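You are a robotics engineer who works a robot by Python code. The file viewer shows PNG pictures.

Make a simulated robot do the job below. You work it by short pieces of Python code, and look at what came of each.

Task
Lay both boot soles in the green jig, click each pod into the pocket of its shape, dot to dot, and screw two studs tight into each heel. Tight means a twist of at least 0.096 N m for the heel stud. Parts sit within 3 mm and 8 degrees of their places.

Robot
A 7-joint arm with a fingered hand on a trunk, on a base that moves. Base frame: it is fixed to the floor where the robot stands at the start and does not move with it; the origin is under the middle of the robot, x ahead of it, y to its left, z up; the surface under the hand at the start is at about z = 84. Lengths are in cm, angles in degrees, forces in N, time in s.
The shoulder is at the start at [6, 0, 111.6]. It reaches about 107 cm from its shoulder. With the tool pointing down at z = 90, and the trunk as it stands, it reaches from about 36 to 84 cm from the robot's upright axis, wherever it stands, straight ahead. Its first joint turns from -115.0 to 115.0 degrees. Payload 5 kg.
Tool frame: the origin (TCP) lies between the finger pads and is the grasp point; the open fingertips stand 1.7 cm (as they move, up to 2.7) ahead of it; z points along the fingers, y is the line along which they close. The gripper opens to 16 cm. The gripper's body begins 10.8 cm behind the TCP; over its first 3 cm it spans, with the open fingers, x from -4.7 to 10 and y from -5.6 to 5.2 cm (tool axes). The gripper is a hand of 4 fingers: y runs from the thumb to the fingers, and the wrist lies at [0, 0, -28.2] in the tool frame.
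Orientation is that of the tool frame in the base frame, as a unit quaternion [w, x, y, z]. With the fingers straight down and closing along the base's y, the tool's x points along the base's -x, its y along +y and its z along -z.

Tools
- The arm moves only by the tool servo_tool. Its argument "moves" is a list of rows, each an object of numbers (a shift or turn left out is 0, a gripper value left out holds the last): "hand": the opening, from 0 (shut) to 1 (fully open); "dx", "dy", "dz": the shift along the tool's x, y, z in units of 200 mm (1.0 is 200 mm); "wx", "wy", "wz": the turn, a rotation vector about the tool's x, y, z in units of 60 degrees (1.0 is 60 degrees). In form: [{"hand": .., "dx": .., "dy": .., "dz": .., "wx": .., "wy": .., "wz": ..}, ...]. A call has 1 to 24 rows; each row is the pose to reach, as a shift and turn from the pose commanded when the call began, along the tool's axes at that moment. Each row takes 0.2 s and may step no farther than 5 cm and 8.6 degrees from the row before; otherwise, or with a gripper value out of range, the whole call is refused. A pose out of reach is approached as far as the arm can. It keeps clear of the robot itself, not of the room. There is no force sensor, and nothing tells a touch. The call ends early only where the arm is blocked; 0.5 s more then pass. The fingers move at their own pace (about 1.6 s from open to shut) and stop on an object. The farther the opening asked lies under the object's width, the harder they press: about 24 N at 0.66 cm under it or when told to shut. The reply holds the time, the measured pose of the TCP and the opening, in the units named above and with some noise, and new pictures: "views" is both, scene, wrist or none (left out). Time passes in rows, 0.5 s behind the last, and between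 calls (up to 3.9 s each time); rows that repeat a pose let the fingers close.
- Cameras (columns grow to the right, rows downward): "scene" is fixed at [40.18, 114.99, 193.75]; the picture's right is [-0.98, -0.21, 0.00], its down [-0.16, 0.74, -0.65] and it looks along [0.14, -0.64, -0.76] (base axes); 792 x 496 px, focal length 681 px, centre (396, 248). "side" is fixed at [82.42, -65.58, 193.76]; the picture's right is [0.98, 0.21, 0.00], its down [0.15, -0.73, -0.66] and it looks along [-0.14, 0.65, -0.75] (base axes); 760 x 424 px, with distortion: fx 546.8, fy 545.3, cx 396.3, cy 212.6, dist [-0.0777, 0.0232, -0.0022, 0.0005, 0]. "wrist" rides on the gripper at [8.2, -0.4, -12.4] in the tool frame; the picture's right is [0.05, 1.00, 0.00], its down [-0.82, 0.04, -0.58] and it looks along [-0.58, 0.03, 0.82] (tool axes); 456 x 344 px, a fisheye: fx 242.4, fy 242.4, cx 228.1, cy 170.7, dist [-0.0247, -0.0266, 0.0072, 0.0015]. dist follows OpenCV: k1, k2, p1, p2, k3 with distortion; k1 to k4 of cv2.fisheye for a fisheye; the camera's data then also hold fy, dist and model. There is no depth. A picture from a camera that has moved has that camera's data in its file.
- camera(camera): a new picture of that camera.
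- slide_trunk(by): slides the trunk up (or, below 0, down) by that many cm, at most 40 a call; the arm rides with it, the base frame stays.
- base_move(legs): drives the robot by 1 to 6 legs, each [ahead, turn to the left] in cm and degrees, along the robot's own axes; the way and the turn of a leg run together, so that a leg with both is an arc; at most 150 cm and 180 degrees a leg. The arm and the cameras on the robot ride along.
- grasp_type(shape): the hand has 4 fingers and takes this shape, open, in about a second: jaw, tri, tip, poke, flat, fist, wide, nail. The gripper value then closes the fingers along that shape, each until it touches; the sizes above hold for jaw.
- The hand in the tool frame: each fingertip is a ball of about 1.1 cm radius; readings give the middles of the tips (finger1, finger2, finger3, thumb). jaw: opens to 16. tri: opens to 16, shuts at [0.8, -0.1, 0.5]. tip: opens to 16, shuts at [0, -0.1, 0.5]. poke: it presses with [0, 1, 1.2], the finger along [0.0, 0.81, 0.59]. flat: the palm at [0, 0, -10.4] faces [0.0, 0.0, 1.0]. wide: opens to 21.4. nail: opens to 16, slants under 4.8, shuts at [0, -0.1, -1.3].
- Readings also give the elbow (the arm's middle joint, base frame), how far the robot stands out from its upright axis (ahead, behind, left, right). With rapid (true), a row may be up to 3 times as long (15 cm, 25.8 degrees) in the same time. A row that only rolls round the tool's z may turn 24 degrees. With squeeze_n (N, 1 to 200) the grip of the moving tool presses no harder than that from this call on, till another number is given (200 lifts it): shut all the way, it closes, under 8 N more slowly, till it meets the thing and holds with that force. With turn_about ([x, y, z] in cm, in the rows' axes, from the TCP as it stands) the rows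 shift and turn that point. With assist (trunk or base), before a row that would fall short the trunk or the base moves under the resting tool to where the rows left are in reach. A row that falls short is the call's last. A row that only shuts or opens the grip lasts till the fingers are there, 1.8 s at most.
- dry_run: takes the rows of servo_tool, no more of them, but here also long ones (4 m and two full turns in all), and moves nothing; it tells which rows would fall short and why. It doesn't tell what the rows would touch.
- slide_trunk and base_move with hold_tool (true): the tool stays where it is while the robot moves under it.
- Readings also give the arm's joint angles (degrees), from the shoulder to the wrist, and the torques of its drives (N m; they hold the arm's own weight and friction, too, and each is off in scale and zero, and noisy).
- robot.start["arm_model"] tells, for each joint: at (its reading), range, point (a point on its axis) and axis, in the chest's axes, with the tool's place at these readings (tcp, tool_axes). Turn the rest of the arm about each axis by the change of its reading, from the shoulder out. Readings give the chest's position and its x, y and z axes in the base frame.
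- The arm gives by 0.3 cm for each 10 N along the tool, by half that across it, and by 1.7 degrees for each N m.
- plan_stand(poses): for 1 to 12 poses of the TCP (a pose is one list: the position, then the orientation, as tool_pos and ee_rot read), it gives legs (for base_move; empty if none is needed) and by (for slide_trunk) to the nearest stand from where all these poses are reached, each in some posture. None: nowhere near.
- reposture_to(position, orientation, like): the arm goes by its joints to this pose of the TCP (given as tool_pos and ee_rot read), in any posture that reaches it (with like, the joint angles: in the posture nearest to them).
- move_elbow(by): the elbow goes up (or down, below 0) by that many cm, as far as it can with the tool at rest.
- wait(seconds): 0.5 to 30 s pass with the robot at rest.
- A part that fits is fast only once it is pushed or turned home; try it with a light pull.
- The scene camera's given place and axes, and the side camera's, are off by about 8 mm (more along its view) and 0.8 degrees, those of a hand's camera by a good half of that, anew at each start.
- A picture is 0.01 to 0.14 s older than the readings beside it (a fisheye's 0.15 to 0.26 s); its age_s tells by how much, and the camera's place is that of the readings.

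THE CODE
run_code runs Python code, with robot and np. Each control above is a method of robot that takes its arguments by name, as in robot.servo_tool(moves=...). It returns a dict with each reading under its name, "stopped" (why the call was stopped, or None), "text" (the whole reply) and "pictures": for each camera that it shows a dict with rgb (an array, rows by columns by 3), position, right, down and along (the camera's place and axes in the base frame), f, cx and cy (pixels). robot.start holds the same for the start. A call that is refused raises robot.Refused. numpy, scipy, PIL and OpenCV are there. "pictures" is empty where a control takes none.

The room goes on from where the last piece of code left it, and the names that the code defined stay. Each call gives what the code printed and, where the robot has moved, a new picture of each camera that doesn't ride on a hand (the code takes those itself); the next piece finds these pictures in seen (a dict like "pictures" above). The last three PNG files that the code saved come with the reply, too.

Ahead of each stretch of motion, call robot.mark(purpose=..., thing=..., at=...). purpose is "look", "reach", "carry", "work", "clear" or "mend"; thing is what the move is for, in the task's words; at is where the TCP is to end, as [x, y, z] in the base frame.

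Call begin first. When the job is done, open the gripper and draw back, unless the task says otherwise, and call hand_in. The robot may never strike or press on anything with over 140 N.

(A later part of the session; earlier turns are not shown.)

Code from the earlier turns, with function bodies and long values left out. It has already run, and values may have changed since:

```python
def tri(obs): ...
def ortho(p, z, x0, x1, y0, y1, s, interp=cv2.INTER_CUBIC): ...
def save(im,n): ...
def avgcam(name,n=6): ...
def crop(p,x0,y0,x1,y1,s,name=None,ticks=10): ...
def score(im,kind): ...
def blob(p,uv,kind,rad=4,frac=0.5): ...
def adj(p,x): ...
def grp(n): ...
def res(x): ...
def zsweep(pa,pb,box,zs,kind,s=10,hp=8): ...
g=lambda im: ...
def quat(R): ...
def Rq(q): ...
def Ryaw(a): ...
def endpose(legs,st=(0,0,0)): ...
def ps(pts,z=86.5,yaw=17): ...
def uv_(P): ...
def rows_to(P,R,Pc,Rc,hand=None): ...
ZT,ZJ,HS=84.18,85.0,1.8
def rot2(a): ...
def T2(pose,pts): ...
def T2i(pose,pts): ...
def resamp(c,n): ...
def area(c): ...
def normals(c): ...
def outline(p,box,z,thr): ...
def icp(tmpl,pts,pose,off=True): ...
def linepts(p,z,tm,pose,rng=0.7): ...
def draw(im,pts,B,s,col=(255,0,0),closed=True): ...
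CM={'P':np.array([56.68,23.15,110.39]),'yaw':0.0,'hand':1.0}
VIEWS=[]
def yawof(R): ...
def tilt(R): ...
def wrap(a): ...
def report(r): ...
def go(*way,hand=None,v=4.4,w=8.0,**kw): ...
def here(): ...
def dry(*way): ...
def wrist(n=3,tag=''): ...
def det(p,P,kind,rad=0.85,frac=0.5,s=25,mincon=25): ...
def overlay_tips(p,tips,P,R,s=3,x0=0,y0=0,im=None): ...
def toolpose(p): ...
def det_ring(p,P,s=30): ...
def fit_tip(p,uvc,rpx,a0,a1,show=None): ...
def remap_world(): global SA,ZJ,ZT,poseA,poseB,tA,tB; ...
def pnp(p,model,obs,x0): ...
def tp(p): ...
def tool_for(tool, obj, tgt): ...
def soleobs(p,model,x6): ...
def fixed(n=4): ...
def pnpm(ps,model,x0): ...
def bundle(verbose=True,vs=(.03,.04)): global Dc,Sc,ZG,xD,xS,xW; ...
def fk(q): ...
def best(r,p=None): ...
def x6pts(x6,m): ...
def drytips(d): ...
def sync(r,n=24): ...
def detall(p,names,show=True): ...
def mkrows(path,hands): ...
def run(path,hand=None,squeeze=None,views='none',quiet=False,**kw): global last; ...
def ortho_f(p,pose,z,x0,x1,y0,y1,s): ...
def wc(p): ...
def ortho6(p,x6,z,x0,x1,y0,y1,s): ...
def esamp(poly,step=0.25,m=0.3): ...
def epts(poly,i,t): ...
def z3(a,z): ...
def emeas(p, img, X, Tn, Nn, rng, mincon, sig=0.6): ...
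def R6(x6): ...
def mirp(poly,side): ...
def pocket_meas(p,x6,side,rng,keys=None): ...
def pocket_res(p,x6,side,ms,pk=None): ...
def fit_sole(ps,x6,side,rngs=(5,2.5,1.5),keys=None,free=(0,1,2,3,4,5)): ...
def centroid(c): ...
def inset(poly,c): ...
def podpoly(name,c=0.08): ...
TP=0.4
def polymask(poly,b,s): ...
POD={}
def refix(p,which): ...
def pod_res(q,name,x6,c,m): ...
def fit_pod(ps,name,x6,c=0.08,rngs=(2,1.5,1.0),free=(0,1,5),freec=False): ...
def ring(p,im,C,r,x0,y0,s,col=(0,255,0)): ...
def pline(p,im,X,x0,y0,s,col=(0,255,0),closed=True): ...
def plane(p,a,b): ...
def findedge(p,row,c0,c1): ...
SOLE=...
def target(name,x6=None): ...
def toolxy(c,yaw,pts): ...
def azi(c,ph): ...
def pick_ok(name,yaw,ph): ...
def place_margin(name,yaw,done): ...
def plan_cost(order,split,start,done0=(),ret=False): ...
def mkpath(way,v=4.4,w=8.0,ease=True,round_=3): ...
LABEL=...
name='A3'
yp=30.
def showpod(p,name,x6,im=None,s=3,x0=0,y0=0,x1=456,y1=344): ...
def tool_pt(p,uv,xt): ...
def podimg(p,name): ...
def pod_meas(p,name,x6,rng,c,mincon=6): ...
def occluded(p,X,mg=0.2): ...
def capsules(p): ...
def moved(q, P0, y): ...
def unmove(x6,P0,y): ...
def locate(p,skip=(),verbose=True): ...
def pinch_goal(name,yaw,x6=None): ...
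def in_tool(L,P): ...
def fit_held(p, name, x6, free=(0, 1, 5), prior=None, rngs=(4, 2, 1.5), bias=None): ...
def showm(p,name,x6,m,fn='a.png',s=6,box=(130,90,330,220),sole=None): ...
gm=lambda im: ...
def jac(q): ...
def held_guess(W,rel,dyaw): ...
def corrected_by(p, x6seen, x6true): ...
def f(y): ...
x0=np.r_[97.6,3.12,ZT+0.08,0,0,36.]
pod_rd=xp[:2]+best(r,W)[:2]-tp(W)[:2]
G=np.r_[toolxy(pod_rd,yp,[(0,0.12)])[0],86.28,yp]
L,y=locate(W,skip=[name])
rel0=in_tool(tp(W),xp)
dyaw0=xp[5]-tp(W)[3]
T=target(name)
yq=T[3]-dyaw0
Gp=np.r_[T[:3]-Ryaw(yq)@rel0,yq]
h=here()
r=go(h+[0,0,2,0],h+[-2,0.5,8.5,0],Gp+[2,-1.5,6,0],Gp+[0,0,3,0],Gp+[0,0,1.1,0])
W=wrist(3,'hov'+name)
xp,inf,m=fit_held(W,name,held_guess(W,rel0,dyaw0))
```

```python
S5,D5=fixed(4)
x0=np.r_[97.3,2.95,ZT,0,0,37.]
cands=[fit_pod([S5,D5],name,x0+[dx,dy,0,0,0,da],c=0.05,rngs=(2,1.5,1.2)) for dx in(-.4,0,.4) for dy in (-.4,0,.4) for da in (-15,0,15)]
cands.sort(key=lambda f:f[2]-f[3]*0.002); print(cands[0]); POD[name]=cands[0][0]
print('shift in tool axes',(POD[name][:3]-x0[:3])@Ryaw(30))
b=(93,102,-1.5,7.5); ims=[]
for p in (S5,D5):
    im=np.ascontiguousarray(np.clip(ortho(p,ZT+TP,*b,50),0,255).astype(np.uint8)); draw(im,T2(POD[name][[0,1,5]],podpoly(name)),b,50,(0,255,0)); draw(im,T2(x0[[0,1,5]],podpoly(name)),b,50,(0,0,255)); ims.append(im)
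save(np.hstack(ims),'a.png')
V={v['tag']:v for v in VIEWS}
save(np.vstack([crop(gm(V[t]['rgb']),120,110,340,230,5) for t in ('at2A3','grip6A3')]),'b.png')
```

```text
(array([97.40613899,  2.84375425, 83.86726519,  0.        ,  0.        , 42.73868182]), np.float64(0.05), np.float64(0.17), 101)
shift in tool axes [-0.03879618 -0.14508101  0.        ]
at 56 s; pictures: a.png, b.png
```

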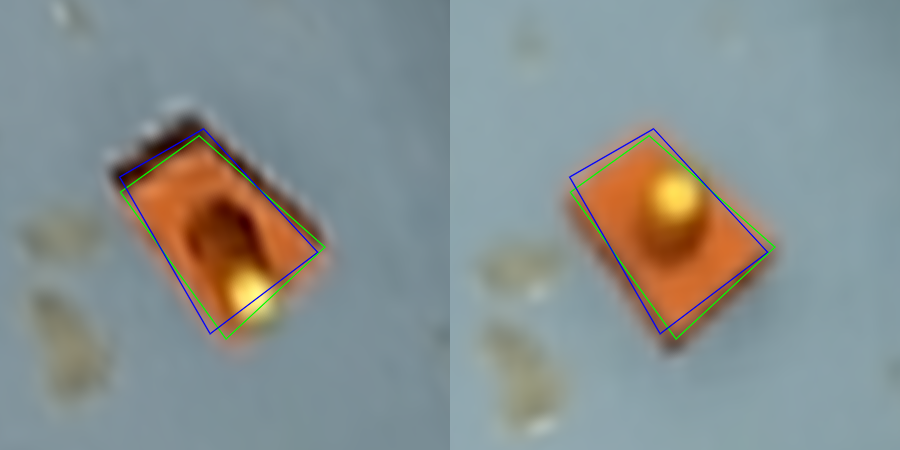

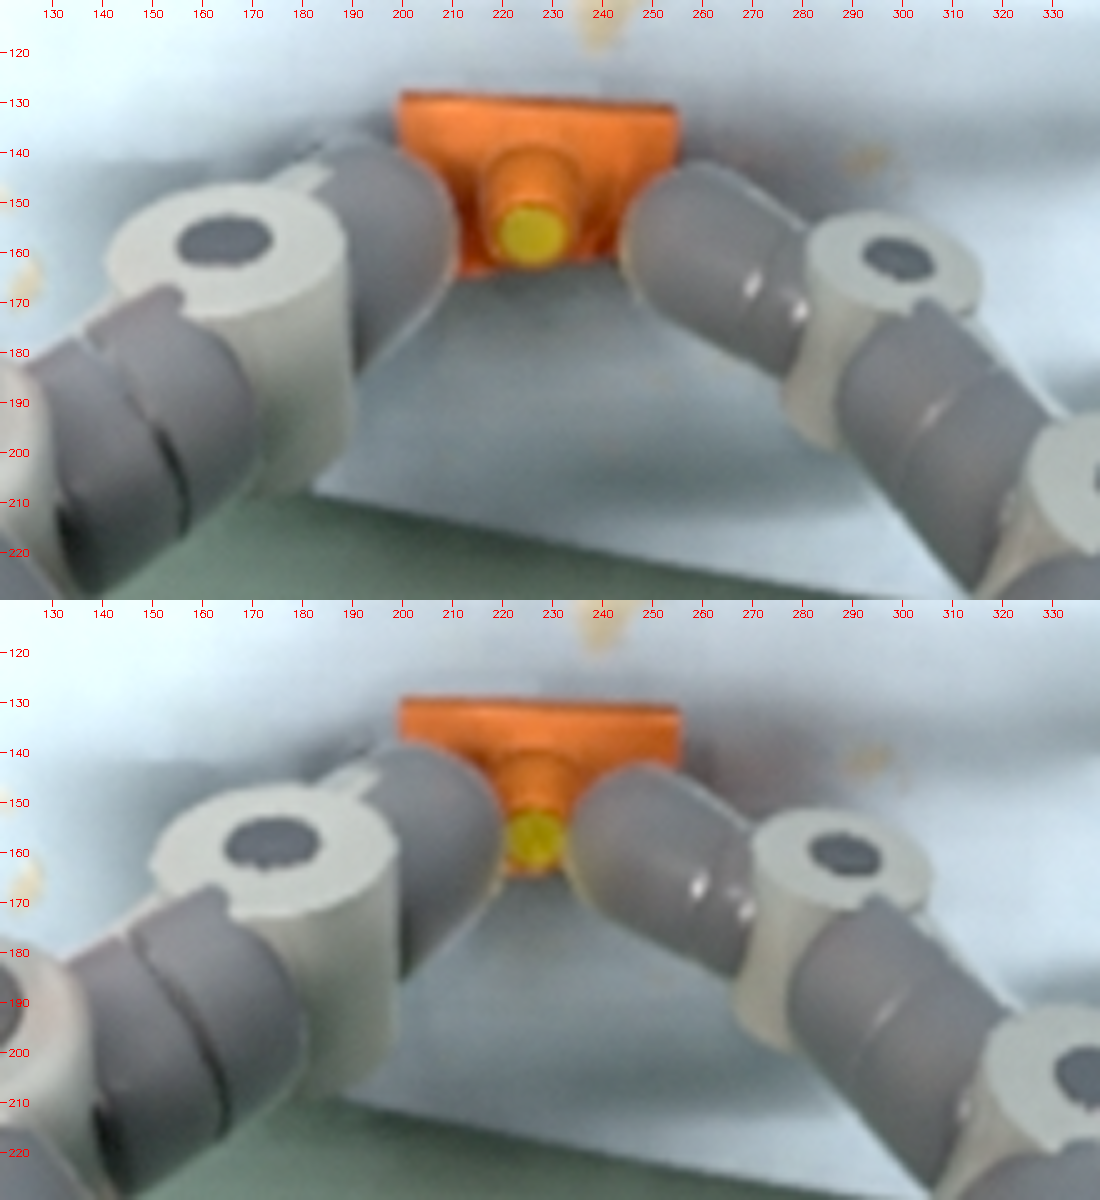

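```python
name='A4'; yp=24.; c=POD[name][:2]
robot.mark(purpose='reach',thing=LABEL[name],at=[c[0],c[1],ZT+1])
h=here(); r=go(h+[0,0,4.5,0],h+[3,-7,5,2],hand=0.5)
r=robot.grasp_type(shape='nail'); print(r['fingertips'],r['grip_width']); CM['hand']=1.0
def resync(r):
    Pc,Rc,sd,n=sync(r); print('sync',(Pc-CM['P']).round(2),round(wrap(yawof(Rc)-CM['yaw']),2),tilt(Rc).round(2),n)
    if np.linalg.norm(Pc-CM['P'])>0.12 or abs(wrap(yawof(Rc)-CM['yaw']))>0.1 or np.abs(tilt(Rc)).max()>0.1:
        CM['P']=Pc;CM['yaw']+=float(wrap(yawof(Rc)-CM['yaw']));CM['R']=Rc
resync(r)
r=go((c[0]-1,c[1]+2,94,yp),(c[0],c[1],ZT+4.5,yp),hand=0.14); print(r['fingertips'],r['grip_width'])
W=wrist(3,'overnail'); print(best(r,W).round(2))
crop(gm(W['rgb']),0,0,456,344,3,'a.png',ticks=20)
s_,_=avgcam('scene',4); d_,_=avgcam('side',4)
save(np.hstack([crop(gm(s_['rgb']),310,90,390,170,8),crop(gm(d_['rgb']),395,300,475,380,8)]),'b.png')
```

```text
t 57.1 cmd [62.54 26.27 94.47] 11.5 meas-cmd [ 0.07 -0.02  0.13] 0.14 tilt [-0.01  0.11] grip 7.96 J [26.8, 10.5, 4.0, 126.9, -13.9, 49.6, -100.5] 
[[3.02, 12.41, -1.41], [-0.01, 8.93, 0.72], [-2.96, 12.43, -1.45], [-0.03, -8.98, 0.49]] 15.99
sync [ 0.02 -0.03  0.03] -0.0 [ 0.01 -0.  ] 24
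t 61.1 cmd [ 78.99 -10.93  88.37] 24.0 meas-cmd [-0.12 -0.02 -0.12] -0.23 tilt [0.22 0.05] grip 2.33 J [61.2, 42.0, -2.3, 86.1, -14.3, 60.5, -157.9] 
[[2.97, 12.22, -1.16], [-0.01, 1.89, -1.31], [-3.01, 12.24, -1.17], [-0.01, -2.66, -1.5]] 2.33
[ 78.87 -10.97  88.29]
at 61 s; pictures: scene, side, a.png, b.png
```

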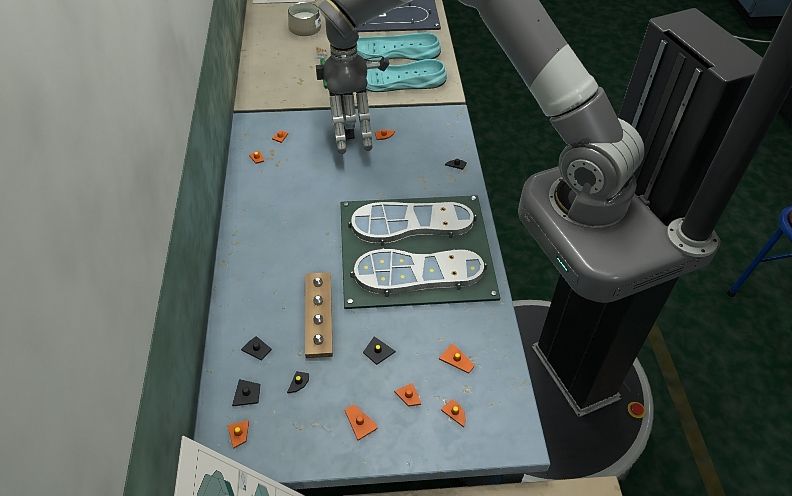

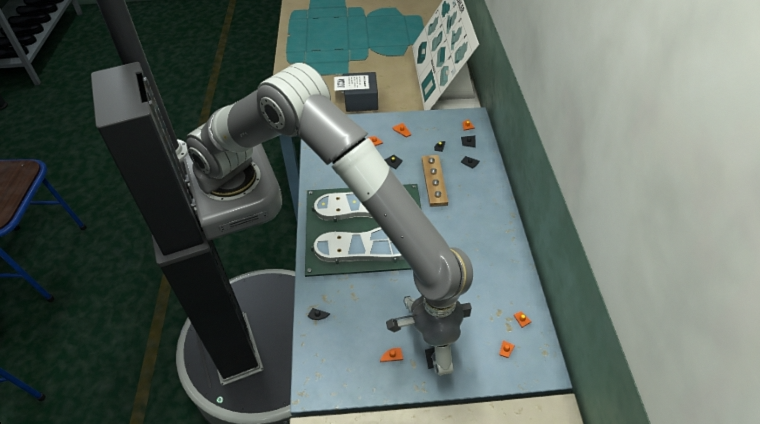

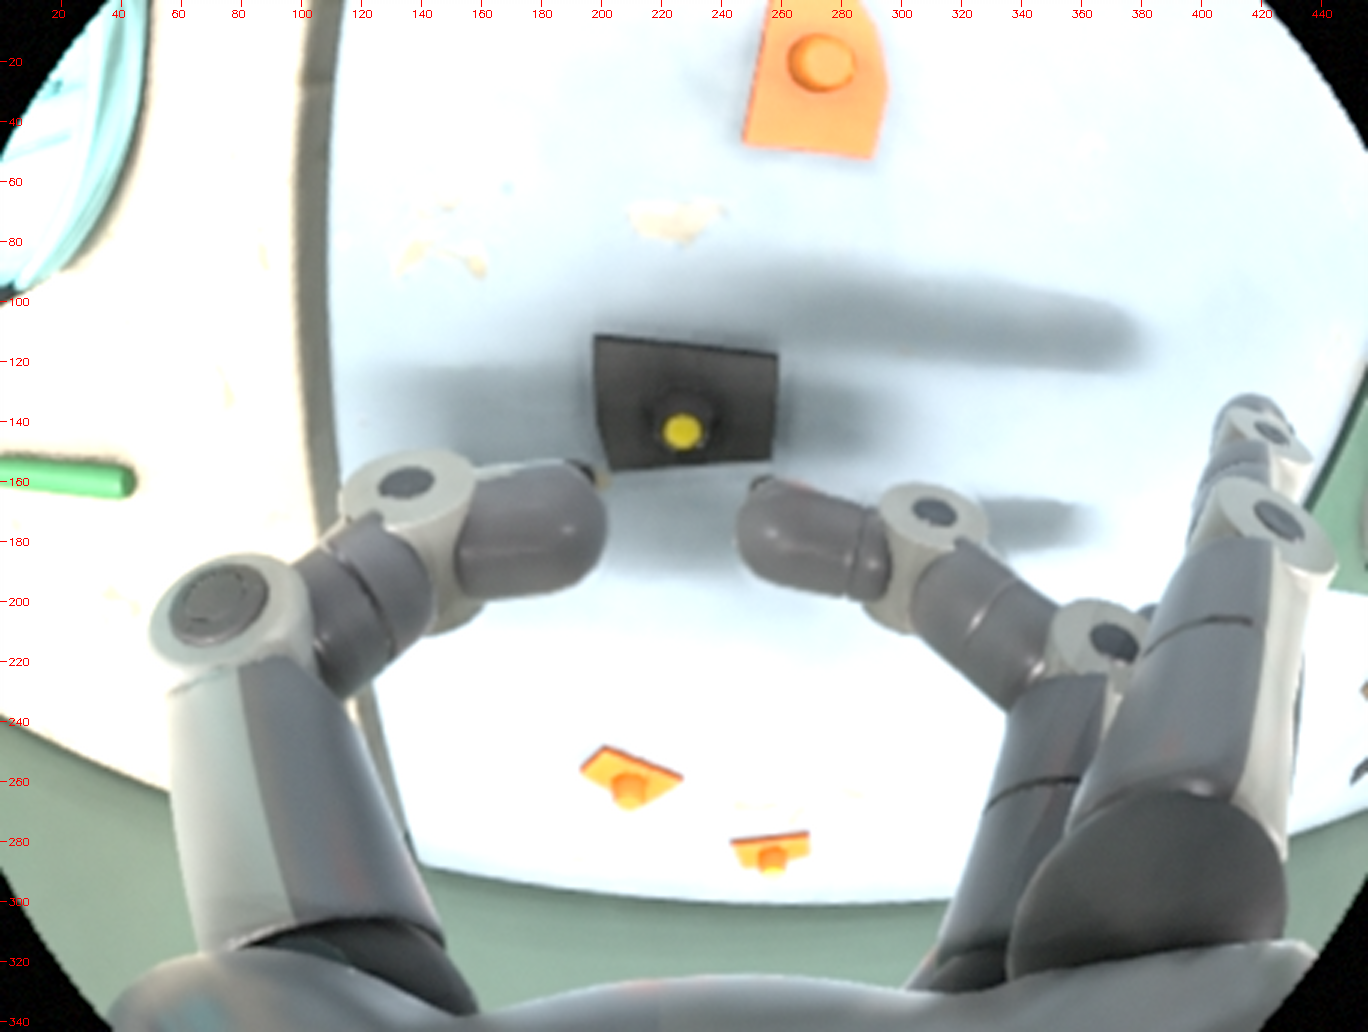

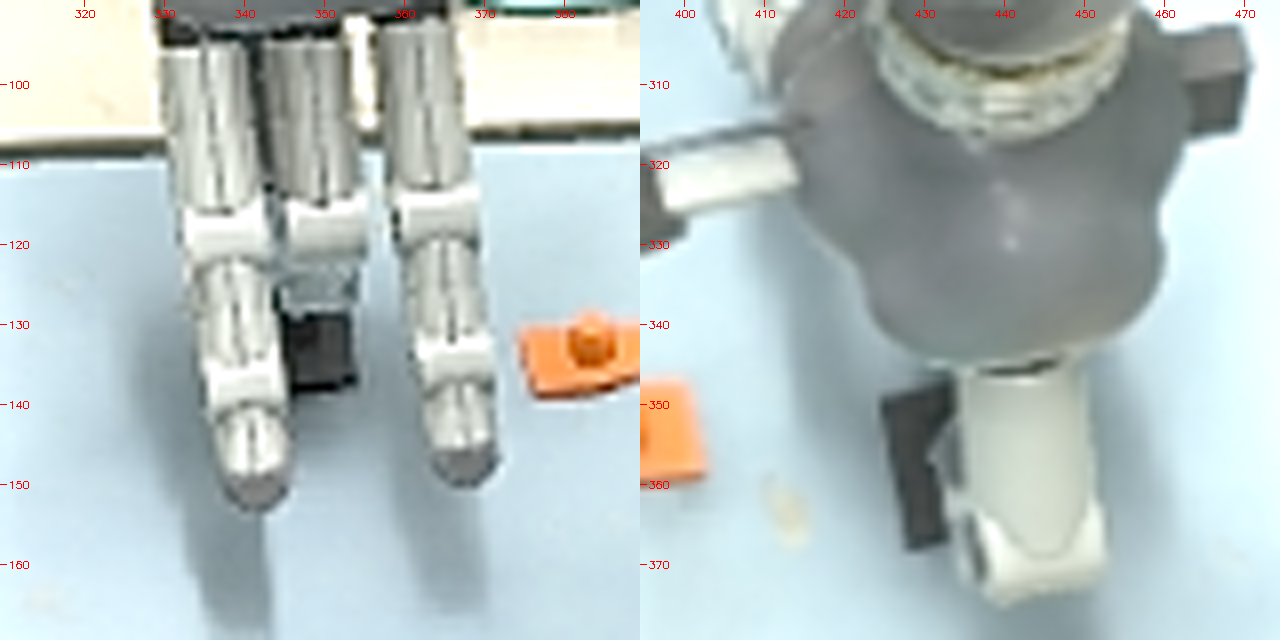

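```python
W=wrist(8,'overnail2')
crop(gm(W['rgb']),160,135,290,210,11,'a.png')
for xt in (0.3,0.5,0.7):
    print(xt,[tool_pt(W,uv,xt).round(2).tolist() for uv in ((197.5,156.5),(190,153),(250,161),(255,158))])
print([tool_pt(W,uv,xt).round(2).tolist() for uv,xt in (((310.5,170),1.15),((135,160),1.4))])
save(overlay_tips(W,last['fingertips'],*toolpose(W),s=3,im=crop(gm(W['rgb']),0,0,456,344,3,ticks=20))[350:750,300:1000],'b.png')
```

```text
0.3 [[0.3, -1.87, 0.2], [0.3, -2.38, 0.59], [0.3, 1.29, -0.07], [0.3, 1.63, 0.3]]
0.5 [[0.5, -1.83, -0.12], [0.5, -2.33, 0.25], [0.5, 1.25, -0.39], [0.5, 1.58, -0.03]]
0.7 [[0.7, -1.79, -0.44], [0.7, -2.28, -0.08], [0.7, 1.2, -0.7], [0.7, 1.52, -0.35]]
[[1.15, 4.35, -2.02], [1.4, -4.93, -2.1]]
at 61 s; pictures: a.png, b.png
```

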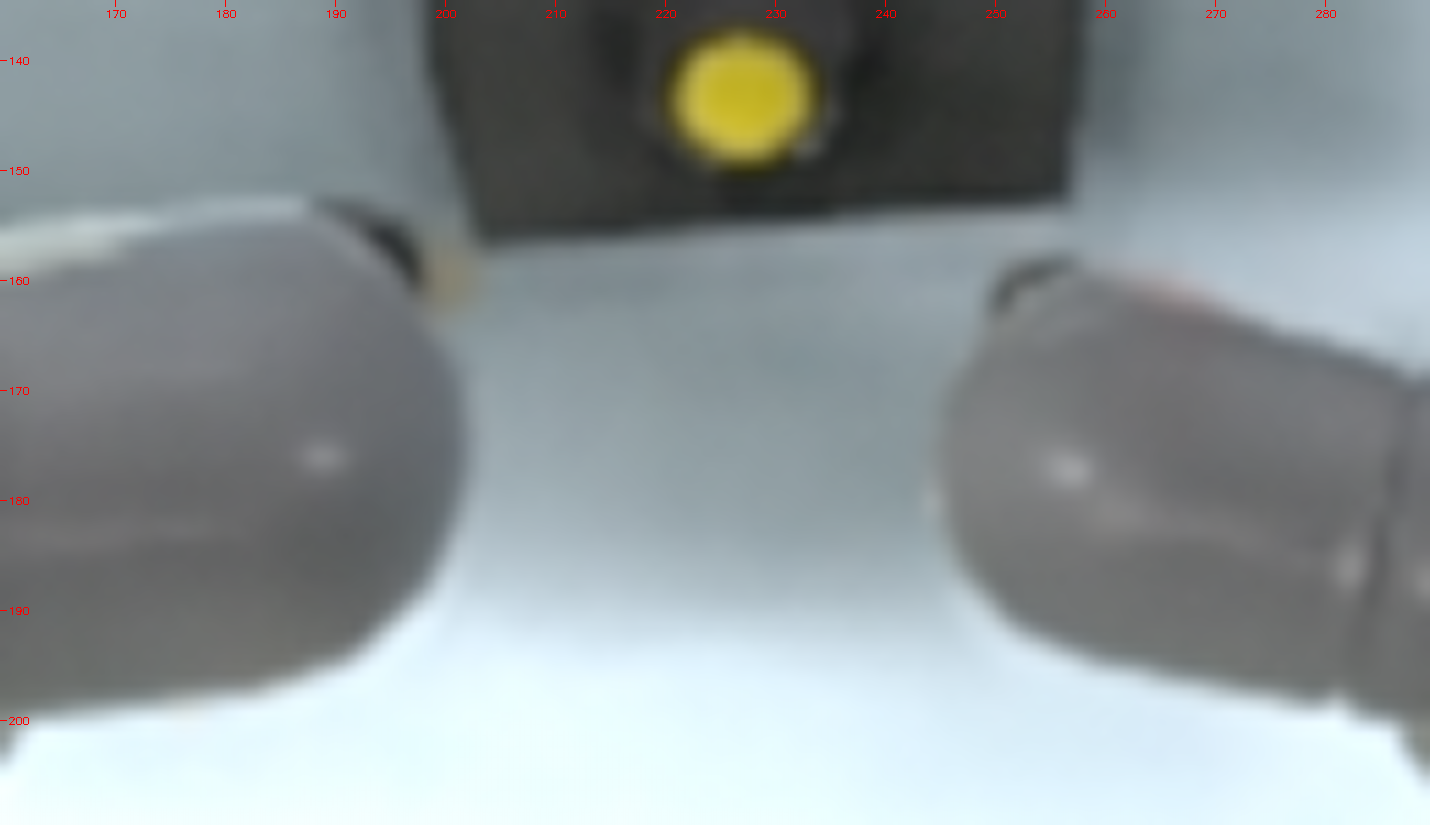

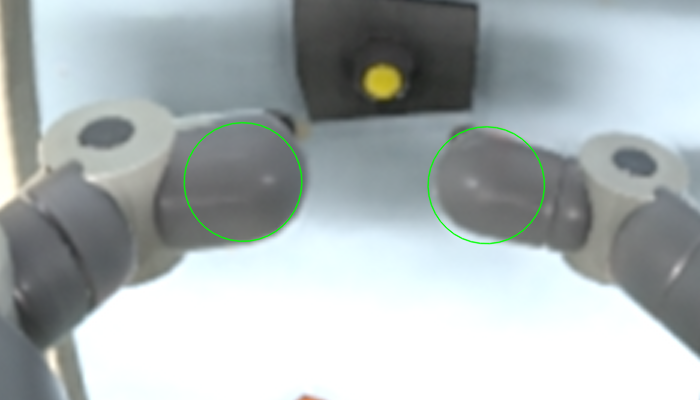

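```python
print(tool_pt(W,(371,213),1.3).round(2),tool_pt(W,(73,200),1.55).round(2))
def capsules(p):
    tp_=np.array(p['read']['fingertips']); f,th=tp_[1],tp_[3]
    if p['read']['shape']=='nail': fd,fp_,td,tq=f+[0,2.46,-0.7],f+[0,4.3,-4.3],th+[0,-2.27,-0.6],th+[0,-4.2,-4.1]
    else: fd,fp_,td,tq=f+[0,1.6,-1.85],f+[0,3.1,-5.7],th+[0,-1.2,-2.3],th+[0,-3.4,-5.6]
    c=[(f,fd,1.1),(fd,fp_,1.45),(th,td,1.3),(td,tq,1.75),(fp_,np.array([0,4.,-10.5]),1.6),(tq,np.array([0,-4.2,-10.5]),1.9),(tp_[0],np.array([3,4.5,-10]),1.5),(tp_[2],np.array([-3,4.5,-10]),1.5)]
    if p['read']['shape']=='nail': c+=[(f+[.3,-.5,1],f+[-.3,-.5,1],.2),(th+[.3,.65,1.2],th+[-.3,.65,1.2],.2)]
    return c
def occluded(p,X,mg=0.2):
    if p.get('model')!='fisheye' or not p.get('read') or p['read']['shape'] not in('tip','nail'): return np.zeros(len(X),bool)
    P,R=toolpose(p); o=R.T@(wc(p)['position']-P); D=(X-P)@R-o; L=np.linalg.norm(D,axis=1); D/=L[:,None]; oc=np.zeros(len(X),bool)
    for a,b,rad in capsules(p):
        for t in np.linspace(0,1,9):
            c=a+(b-a)*t-o; s=np.minimum(D@c,L); oc|=np.linalg.norm(D*s[:,None]-c,axis=1)<rad+mg
    return oc
L,y=locate(W); off=np.r_[best(r,W)-L[:3],0]; print(L.round(2),off.round(2))
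G=np.r_[toolxy(POD[name][:2],yp,[(0,0.2)])[0],ZT+0.4-0.12,yp]
r=go(G+off+[0,0,0.9,0],G+off,v=1.1); print(r['fingertips'],r['joint torques'])
W=wrist(3,'atnail'); L,y=locate(W); print('goal-L',(G-L).round(2),'pod in tool',in_tool(L,POD[name]).round(2),best(r,W).round(2))
save(showpod(W,name,unmove(POD[name],toolpose(W)[0],y),im=crop(gm(W['rgb']),130,110,330,230,6),s=6,x0=130,y0=110),'a.png')
```

```text
[ 1.3   6.48 -5.55] [ 1.55 -6.89 -5.65]
locate [('B3', 70), ('BT', 65), ('A4', 111)] [-0.    0.03 -0.02 -0.03  0.07  0.06  0.12 -0.05] sd [0.02 0.02 0.04]
[ 78.78 -10.95  88.29  23.77] [ 0.09 -0.03 -0.01  0.  ]
t 62.5 cmd [ 79.   -10.77  84.14] 24.0 meas-cmd [0.03 0.06 0.2 ] -0.23 tilt [ 0.25 -0.06] grip 2.33 J [60.4, 45.5, -3.1, 86.7, -11.8, 55.5, -156.9] 
[[2.97, 12.22, -1.16], [0.05, 2.17, -1.19], [-2.97, 12.51, -1.49], [-0.02, -2.45, -1.38]] [1.21, -29.2, 0.86, -7.94, 0.44, -0.08, 0.06]
locate [('B3', 72), ('BT', 60), ('A4', 62)] [-0.12 -0.15 -0.02 -0.06  0.1   0.03  0.14 -0.  ] sd [0.01 0.01 0.03]
goal-L [ 0.02 -0.   -0.08  0.21] pod in tool [-0.02 -0.21  0.36] [ 79.02 -10.68  84.28]
at 63 s; pictures: scene, side, a.png
```

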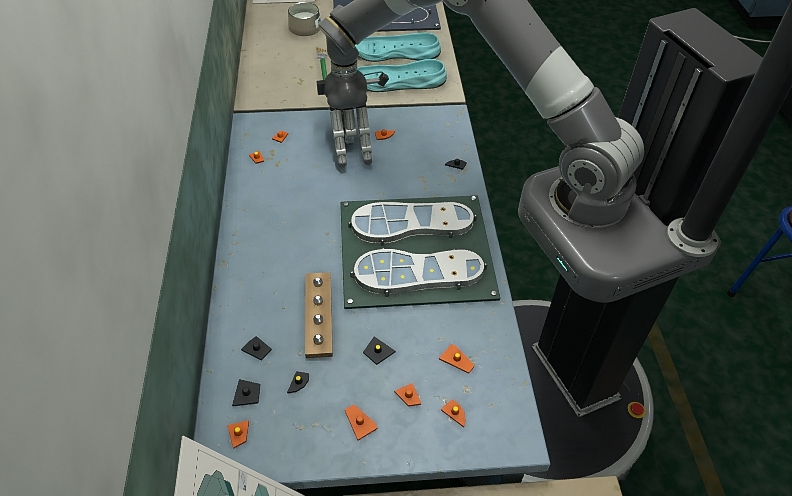

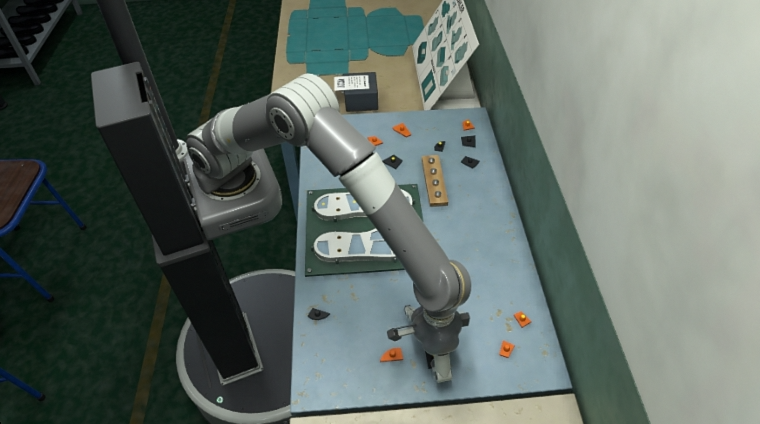

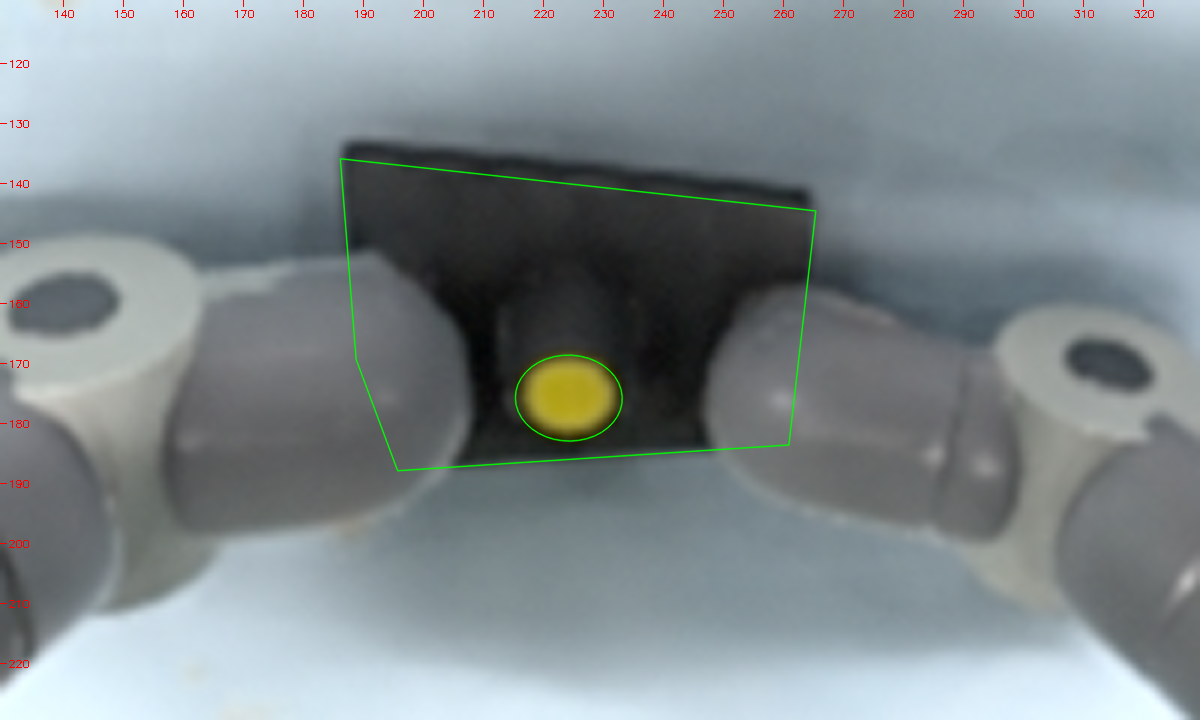

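```python
h=here()
r=run([h,h],hand=0.0,squeeze=5); print(r['fingertips'],r['joint torques'])
Wa=wrist(2,'gripnail'); print(best(r,Wa).round(2))
robot.mark(purpose='carry',thing=LABEL[name],at=list(target(name)[:3]+[0,0,0.4]))
r=run([h+[0,0,0.3,0],h+[0,0,0.6,0],h+[0,0,0.8,0]]); print(r['fingertips'],r['joint torques'])
Wb=wrist(2,'liftnail'); print(best(r,Wb).round(2))
save(np.vstack([crop(gm(v['rgb']),150,120,310,205,6) for v in (W,Wa,Wb)]),'a.png')
```

```text
t 63.4 cmd [ 79.   -10.77  84.14] 24.0 meas-cmd [0.1  0.03 0.32] -0.23 tilt [ 0.25 -0.06] grip 1.05 J [60.4, 45.5, -3.1, 86.7, -11.8, 55.5, -156.8] 
[[3.01, 12.49, -1.5], [-0.03, 1.52, -1.19], [-2.97, 12.51, -1.49], [0.05, -1.77, -1.45]] [0.81, -29.06, 1.17, -7.36, 0.33, 0.43, 0.06]
[ 79.07 -10.7   84.33]
t 64.5 cmd [ 79.   -10.77  84.94] 24.0 meas-cmd [-0.14 -0.12 -0.04] -0.35 tilt [ 0.14 -0.09] grip 0.79 J [60.6, 45.0, -3.0, 86.6, -12.1, 56.4, -157.2] 
[[3.05, 10.53, -0.11], [0.02, 1.33, -1.24], [-3.01, 10.57, -0.12], [0.05, -1.77, -1.45]] [1.4, -32.7, 0.74, -9.54, 0.16, 0.07, 0.07]
[ 78.9  -10.79  84.88]
at 65 s; pictures: scene, side, a.png
```

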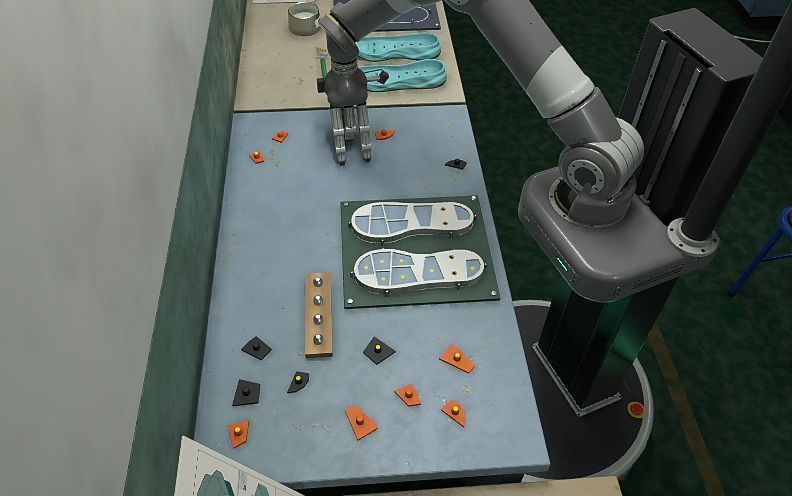

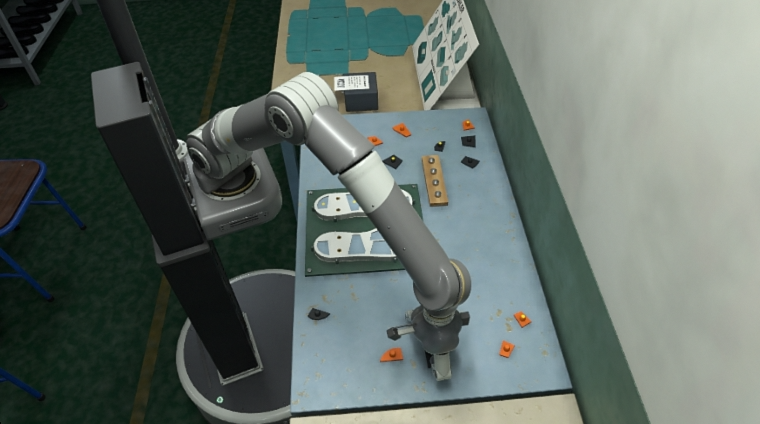

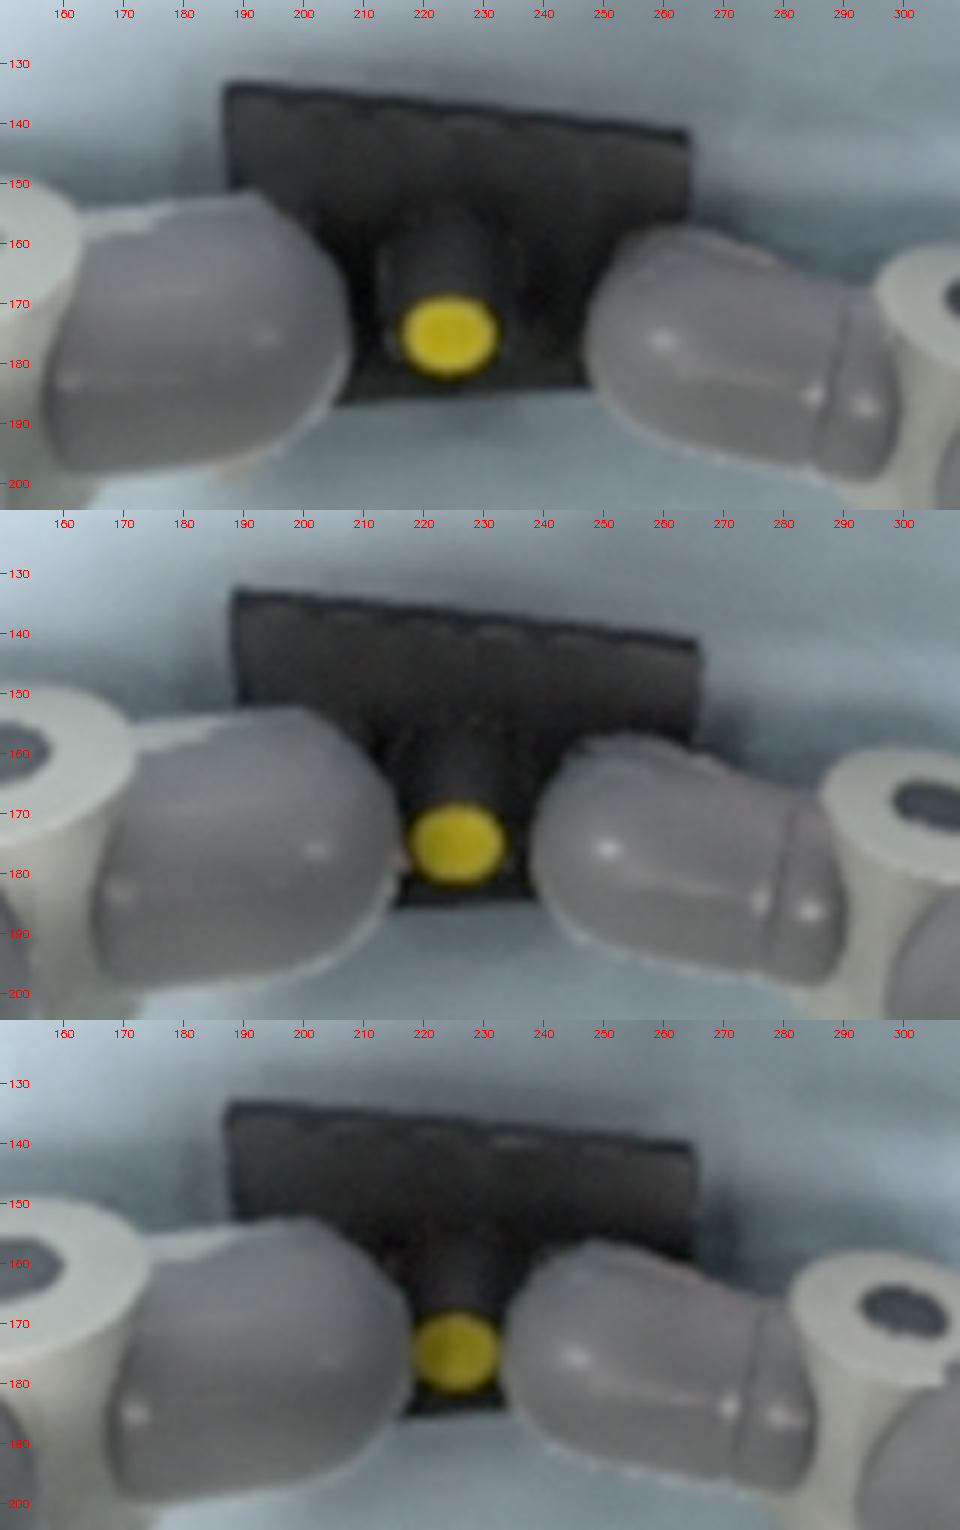

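```python
h=here()
r=run([h+[0,0,0.5,0],h+[0,0,1.1,0],h+[0,0,1.5,0]]); print(r['fingertips'],r['joint torques'])
Wc_=wrist(2,'liftnail2'); print(best(r,Wc_).round(2))
save(np.vstack([crop(gm(v['rgb']),150,120,310,205,6) for v in (Wb,Wc_)]),'a.png')
for v in (W,Wa,Wb,Wc_):
    xp,inf,m=fit_held(v,name,held_guess(v,np.array([0,-0.15,0.36]),2.0),free=(0,1,2,5),prior=[.5,.5,.3,2,2,5]); print(v['tag'],inf,in_tool(tp(v),xp).round(2),round(xp[5]-tp(v)[3],2),blob(v,(225,175),'yel',rad=11).round(2))
```

```text
t 65.5 cmd [ 79.   -10.77  86.44] 24.0 meas-cmd [ 0.11 -0.03  0.03] -0.35 tilt [ 0.14 -0.09] grip 0.74 J [60.5, 43.8, -3.1, 86.2, -12.8, 58.3, -157.6] 
[[3.02, 10.09, 0.25], [0.02, 1.33, -1.24], [-3.01, 10.02, 0.22], [0.05, -1.77, -1.45]] [0.7, -32.49, -0.27, -9.17, 0.23, 0.04, 0.08]
[ 79.05 -10.82  86.46]
atnail {'n': 62, 'edges': [34, 6, 0, 19, 3], 'res': 0.13, 'b': -0.07, 'sd': [0.07, 0.04, 0.12, 0.46]} [-0.02 -0.22  0.38] 2.19 [224.33 175.39]
gripnail {'n': 51, 'edges': [34, 6, 0, 6, 5], 'res': 0.15, 'b': -0.05, 'sd': [0.06, 0.03, 0.11, 0.44]} [ 0.04 -0.13  0.33] 2.29 [226.   175.08]
liftnail {'n': 50, 'edges': [34, 6, 0, 5, 5], 'res': 0.19, 'b': -0.05, 'sd': [0.07, 0.03, 0.11, 0.44]} [ 0.04 -0.16  0.37] 3.01 [225.9  174.86]
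liftnail2 {'n': 50, 'edges': [34, 6, 0, 4, 6], 'res': 0.16, 'b': -0.09, 'sd': [0.07, 0.04, 0.11, 0.45]} [ 0.05 -0.16  0.39] 3.11 [225.79 174.57]
at 66 s; pictures: scene, side, a.png
```

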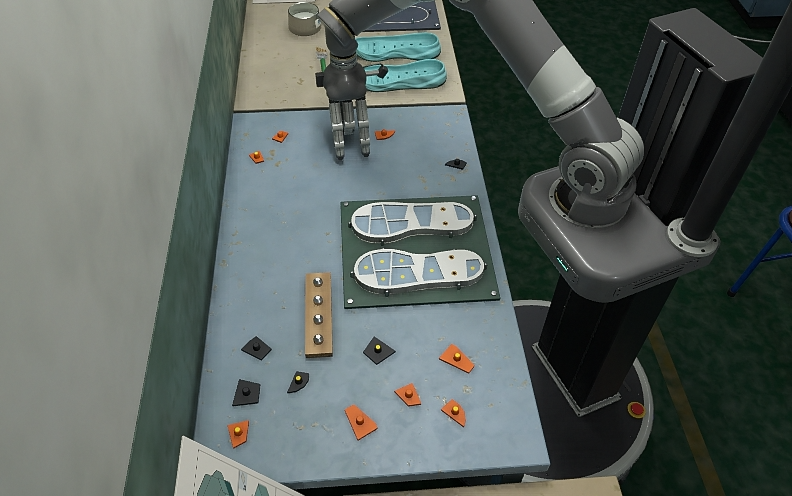

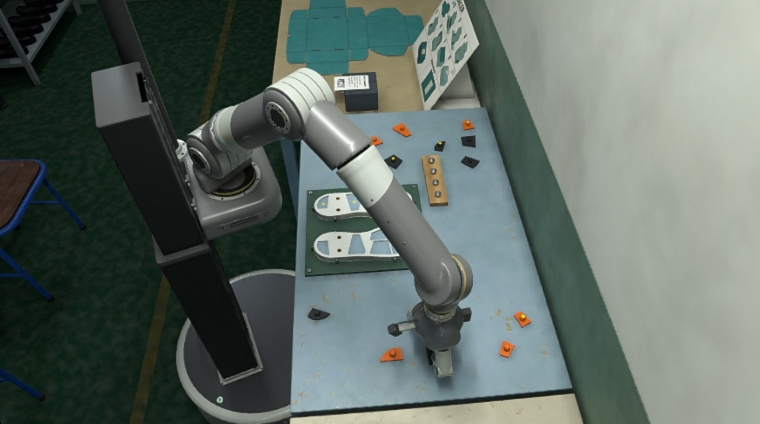

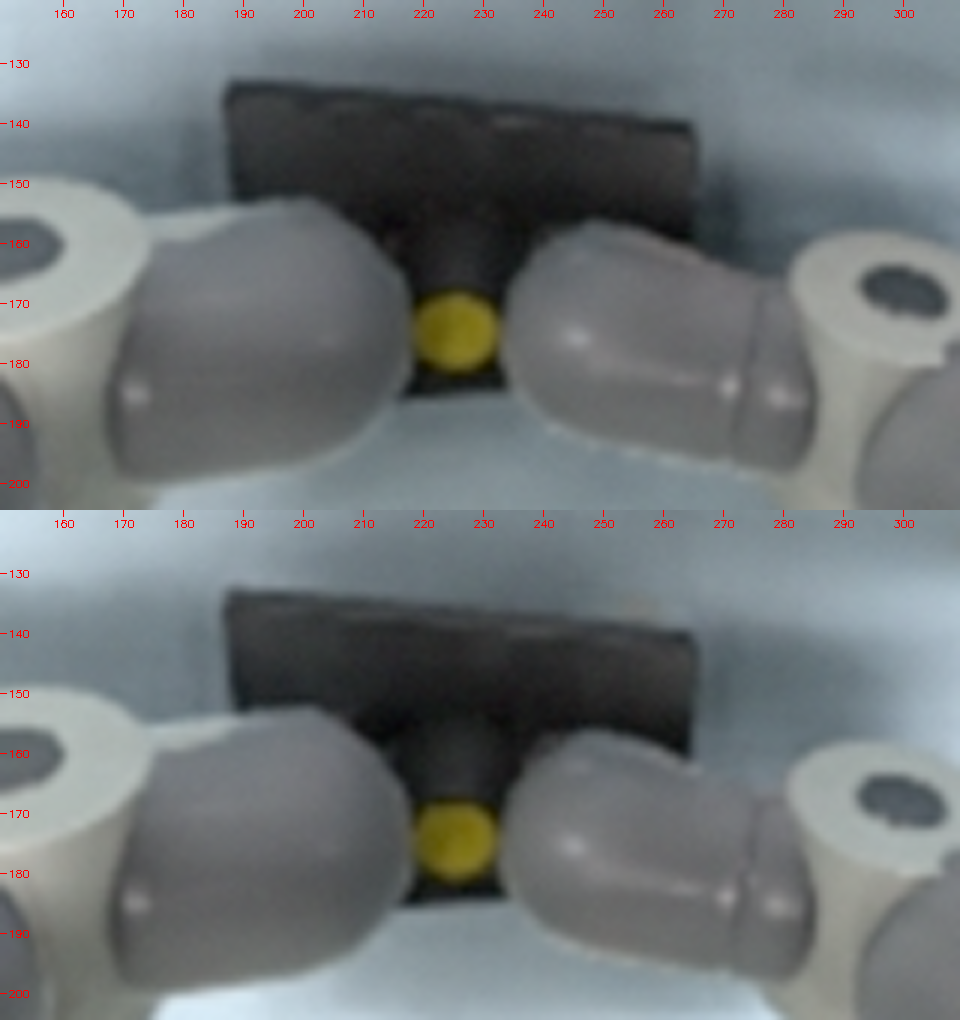

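```python
rel0=np.array([0.05,-0.16,0.45]); dyaw0=3.1
T=target(name); yq=T[3]-dyaw0
Gp=np.r_[T[:3]-Ryaw(yq)@rel0,yq]; print(T.round(2),Gp.round(2))
h=here()
r=go(h+[0,0,3.5,0],Gp+[0.5,-1,3.2,0],Gp+[0,0,0.85,0]); print(r['fingertips'],r['joint torques'])
W=wrist(3,'hov'+name); print(best(r,W).round(2),tp(W).round(2))
xp,inf,m=fit_held(W,name,held_guess(W,rel0,dyaw0),free=(0,1,2,5),prior=[.5,.5,.3,2,2,5]); print(inf,in_tool(tp(W),xp).round(2),round(xp[5]-tp(W)[3],2),blob(W,(225,175),'yel',rad=11).round(2))
_=showm(W,name,xp,m,s=4,box=(70,10,400,270),sole=SOLE['A'])
```

```text
[60.81 28.87 86.09 16.92] [60.82 29.03 86.54 13.82]
t 68.8 cmd [60.82 29.03 87.39] 13.8 meas-cmd [-0.04  0.15 -0.07] 0.31 tilt [-0.24  0.09] grip 0.74 J [20.7, 18.3, 2.5, 130.6, -10.4, 36.2, -94.6] 
[[3.02, 10.09, 0.25], [0.02, 1.33, -1.24], [-3.01, 10.02, 0.22], [0.05, -1.77, -1.45]] [1.2, -20.3, 1.42, -6.57, 0.26, -0.02, 0.07]
[60.83 29.11 87.3 ] [60.84 29.05 87.34 14.06]
{'n': 47, 'edges': [31, 6, 0, 5, 5], 'res': 0.16, 'b': -0.06, 'sd': [0.07, 0.03, 0.11, 0.44]} [ 0.02 -0.18  0.42] 3.23 [225.41 174.73]
at 69 s; pictures: scene, side, a.png
```

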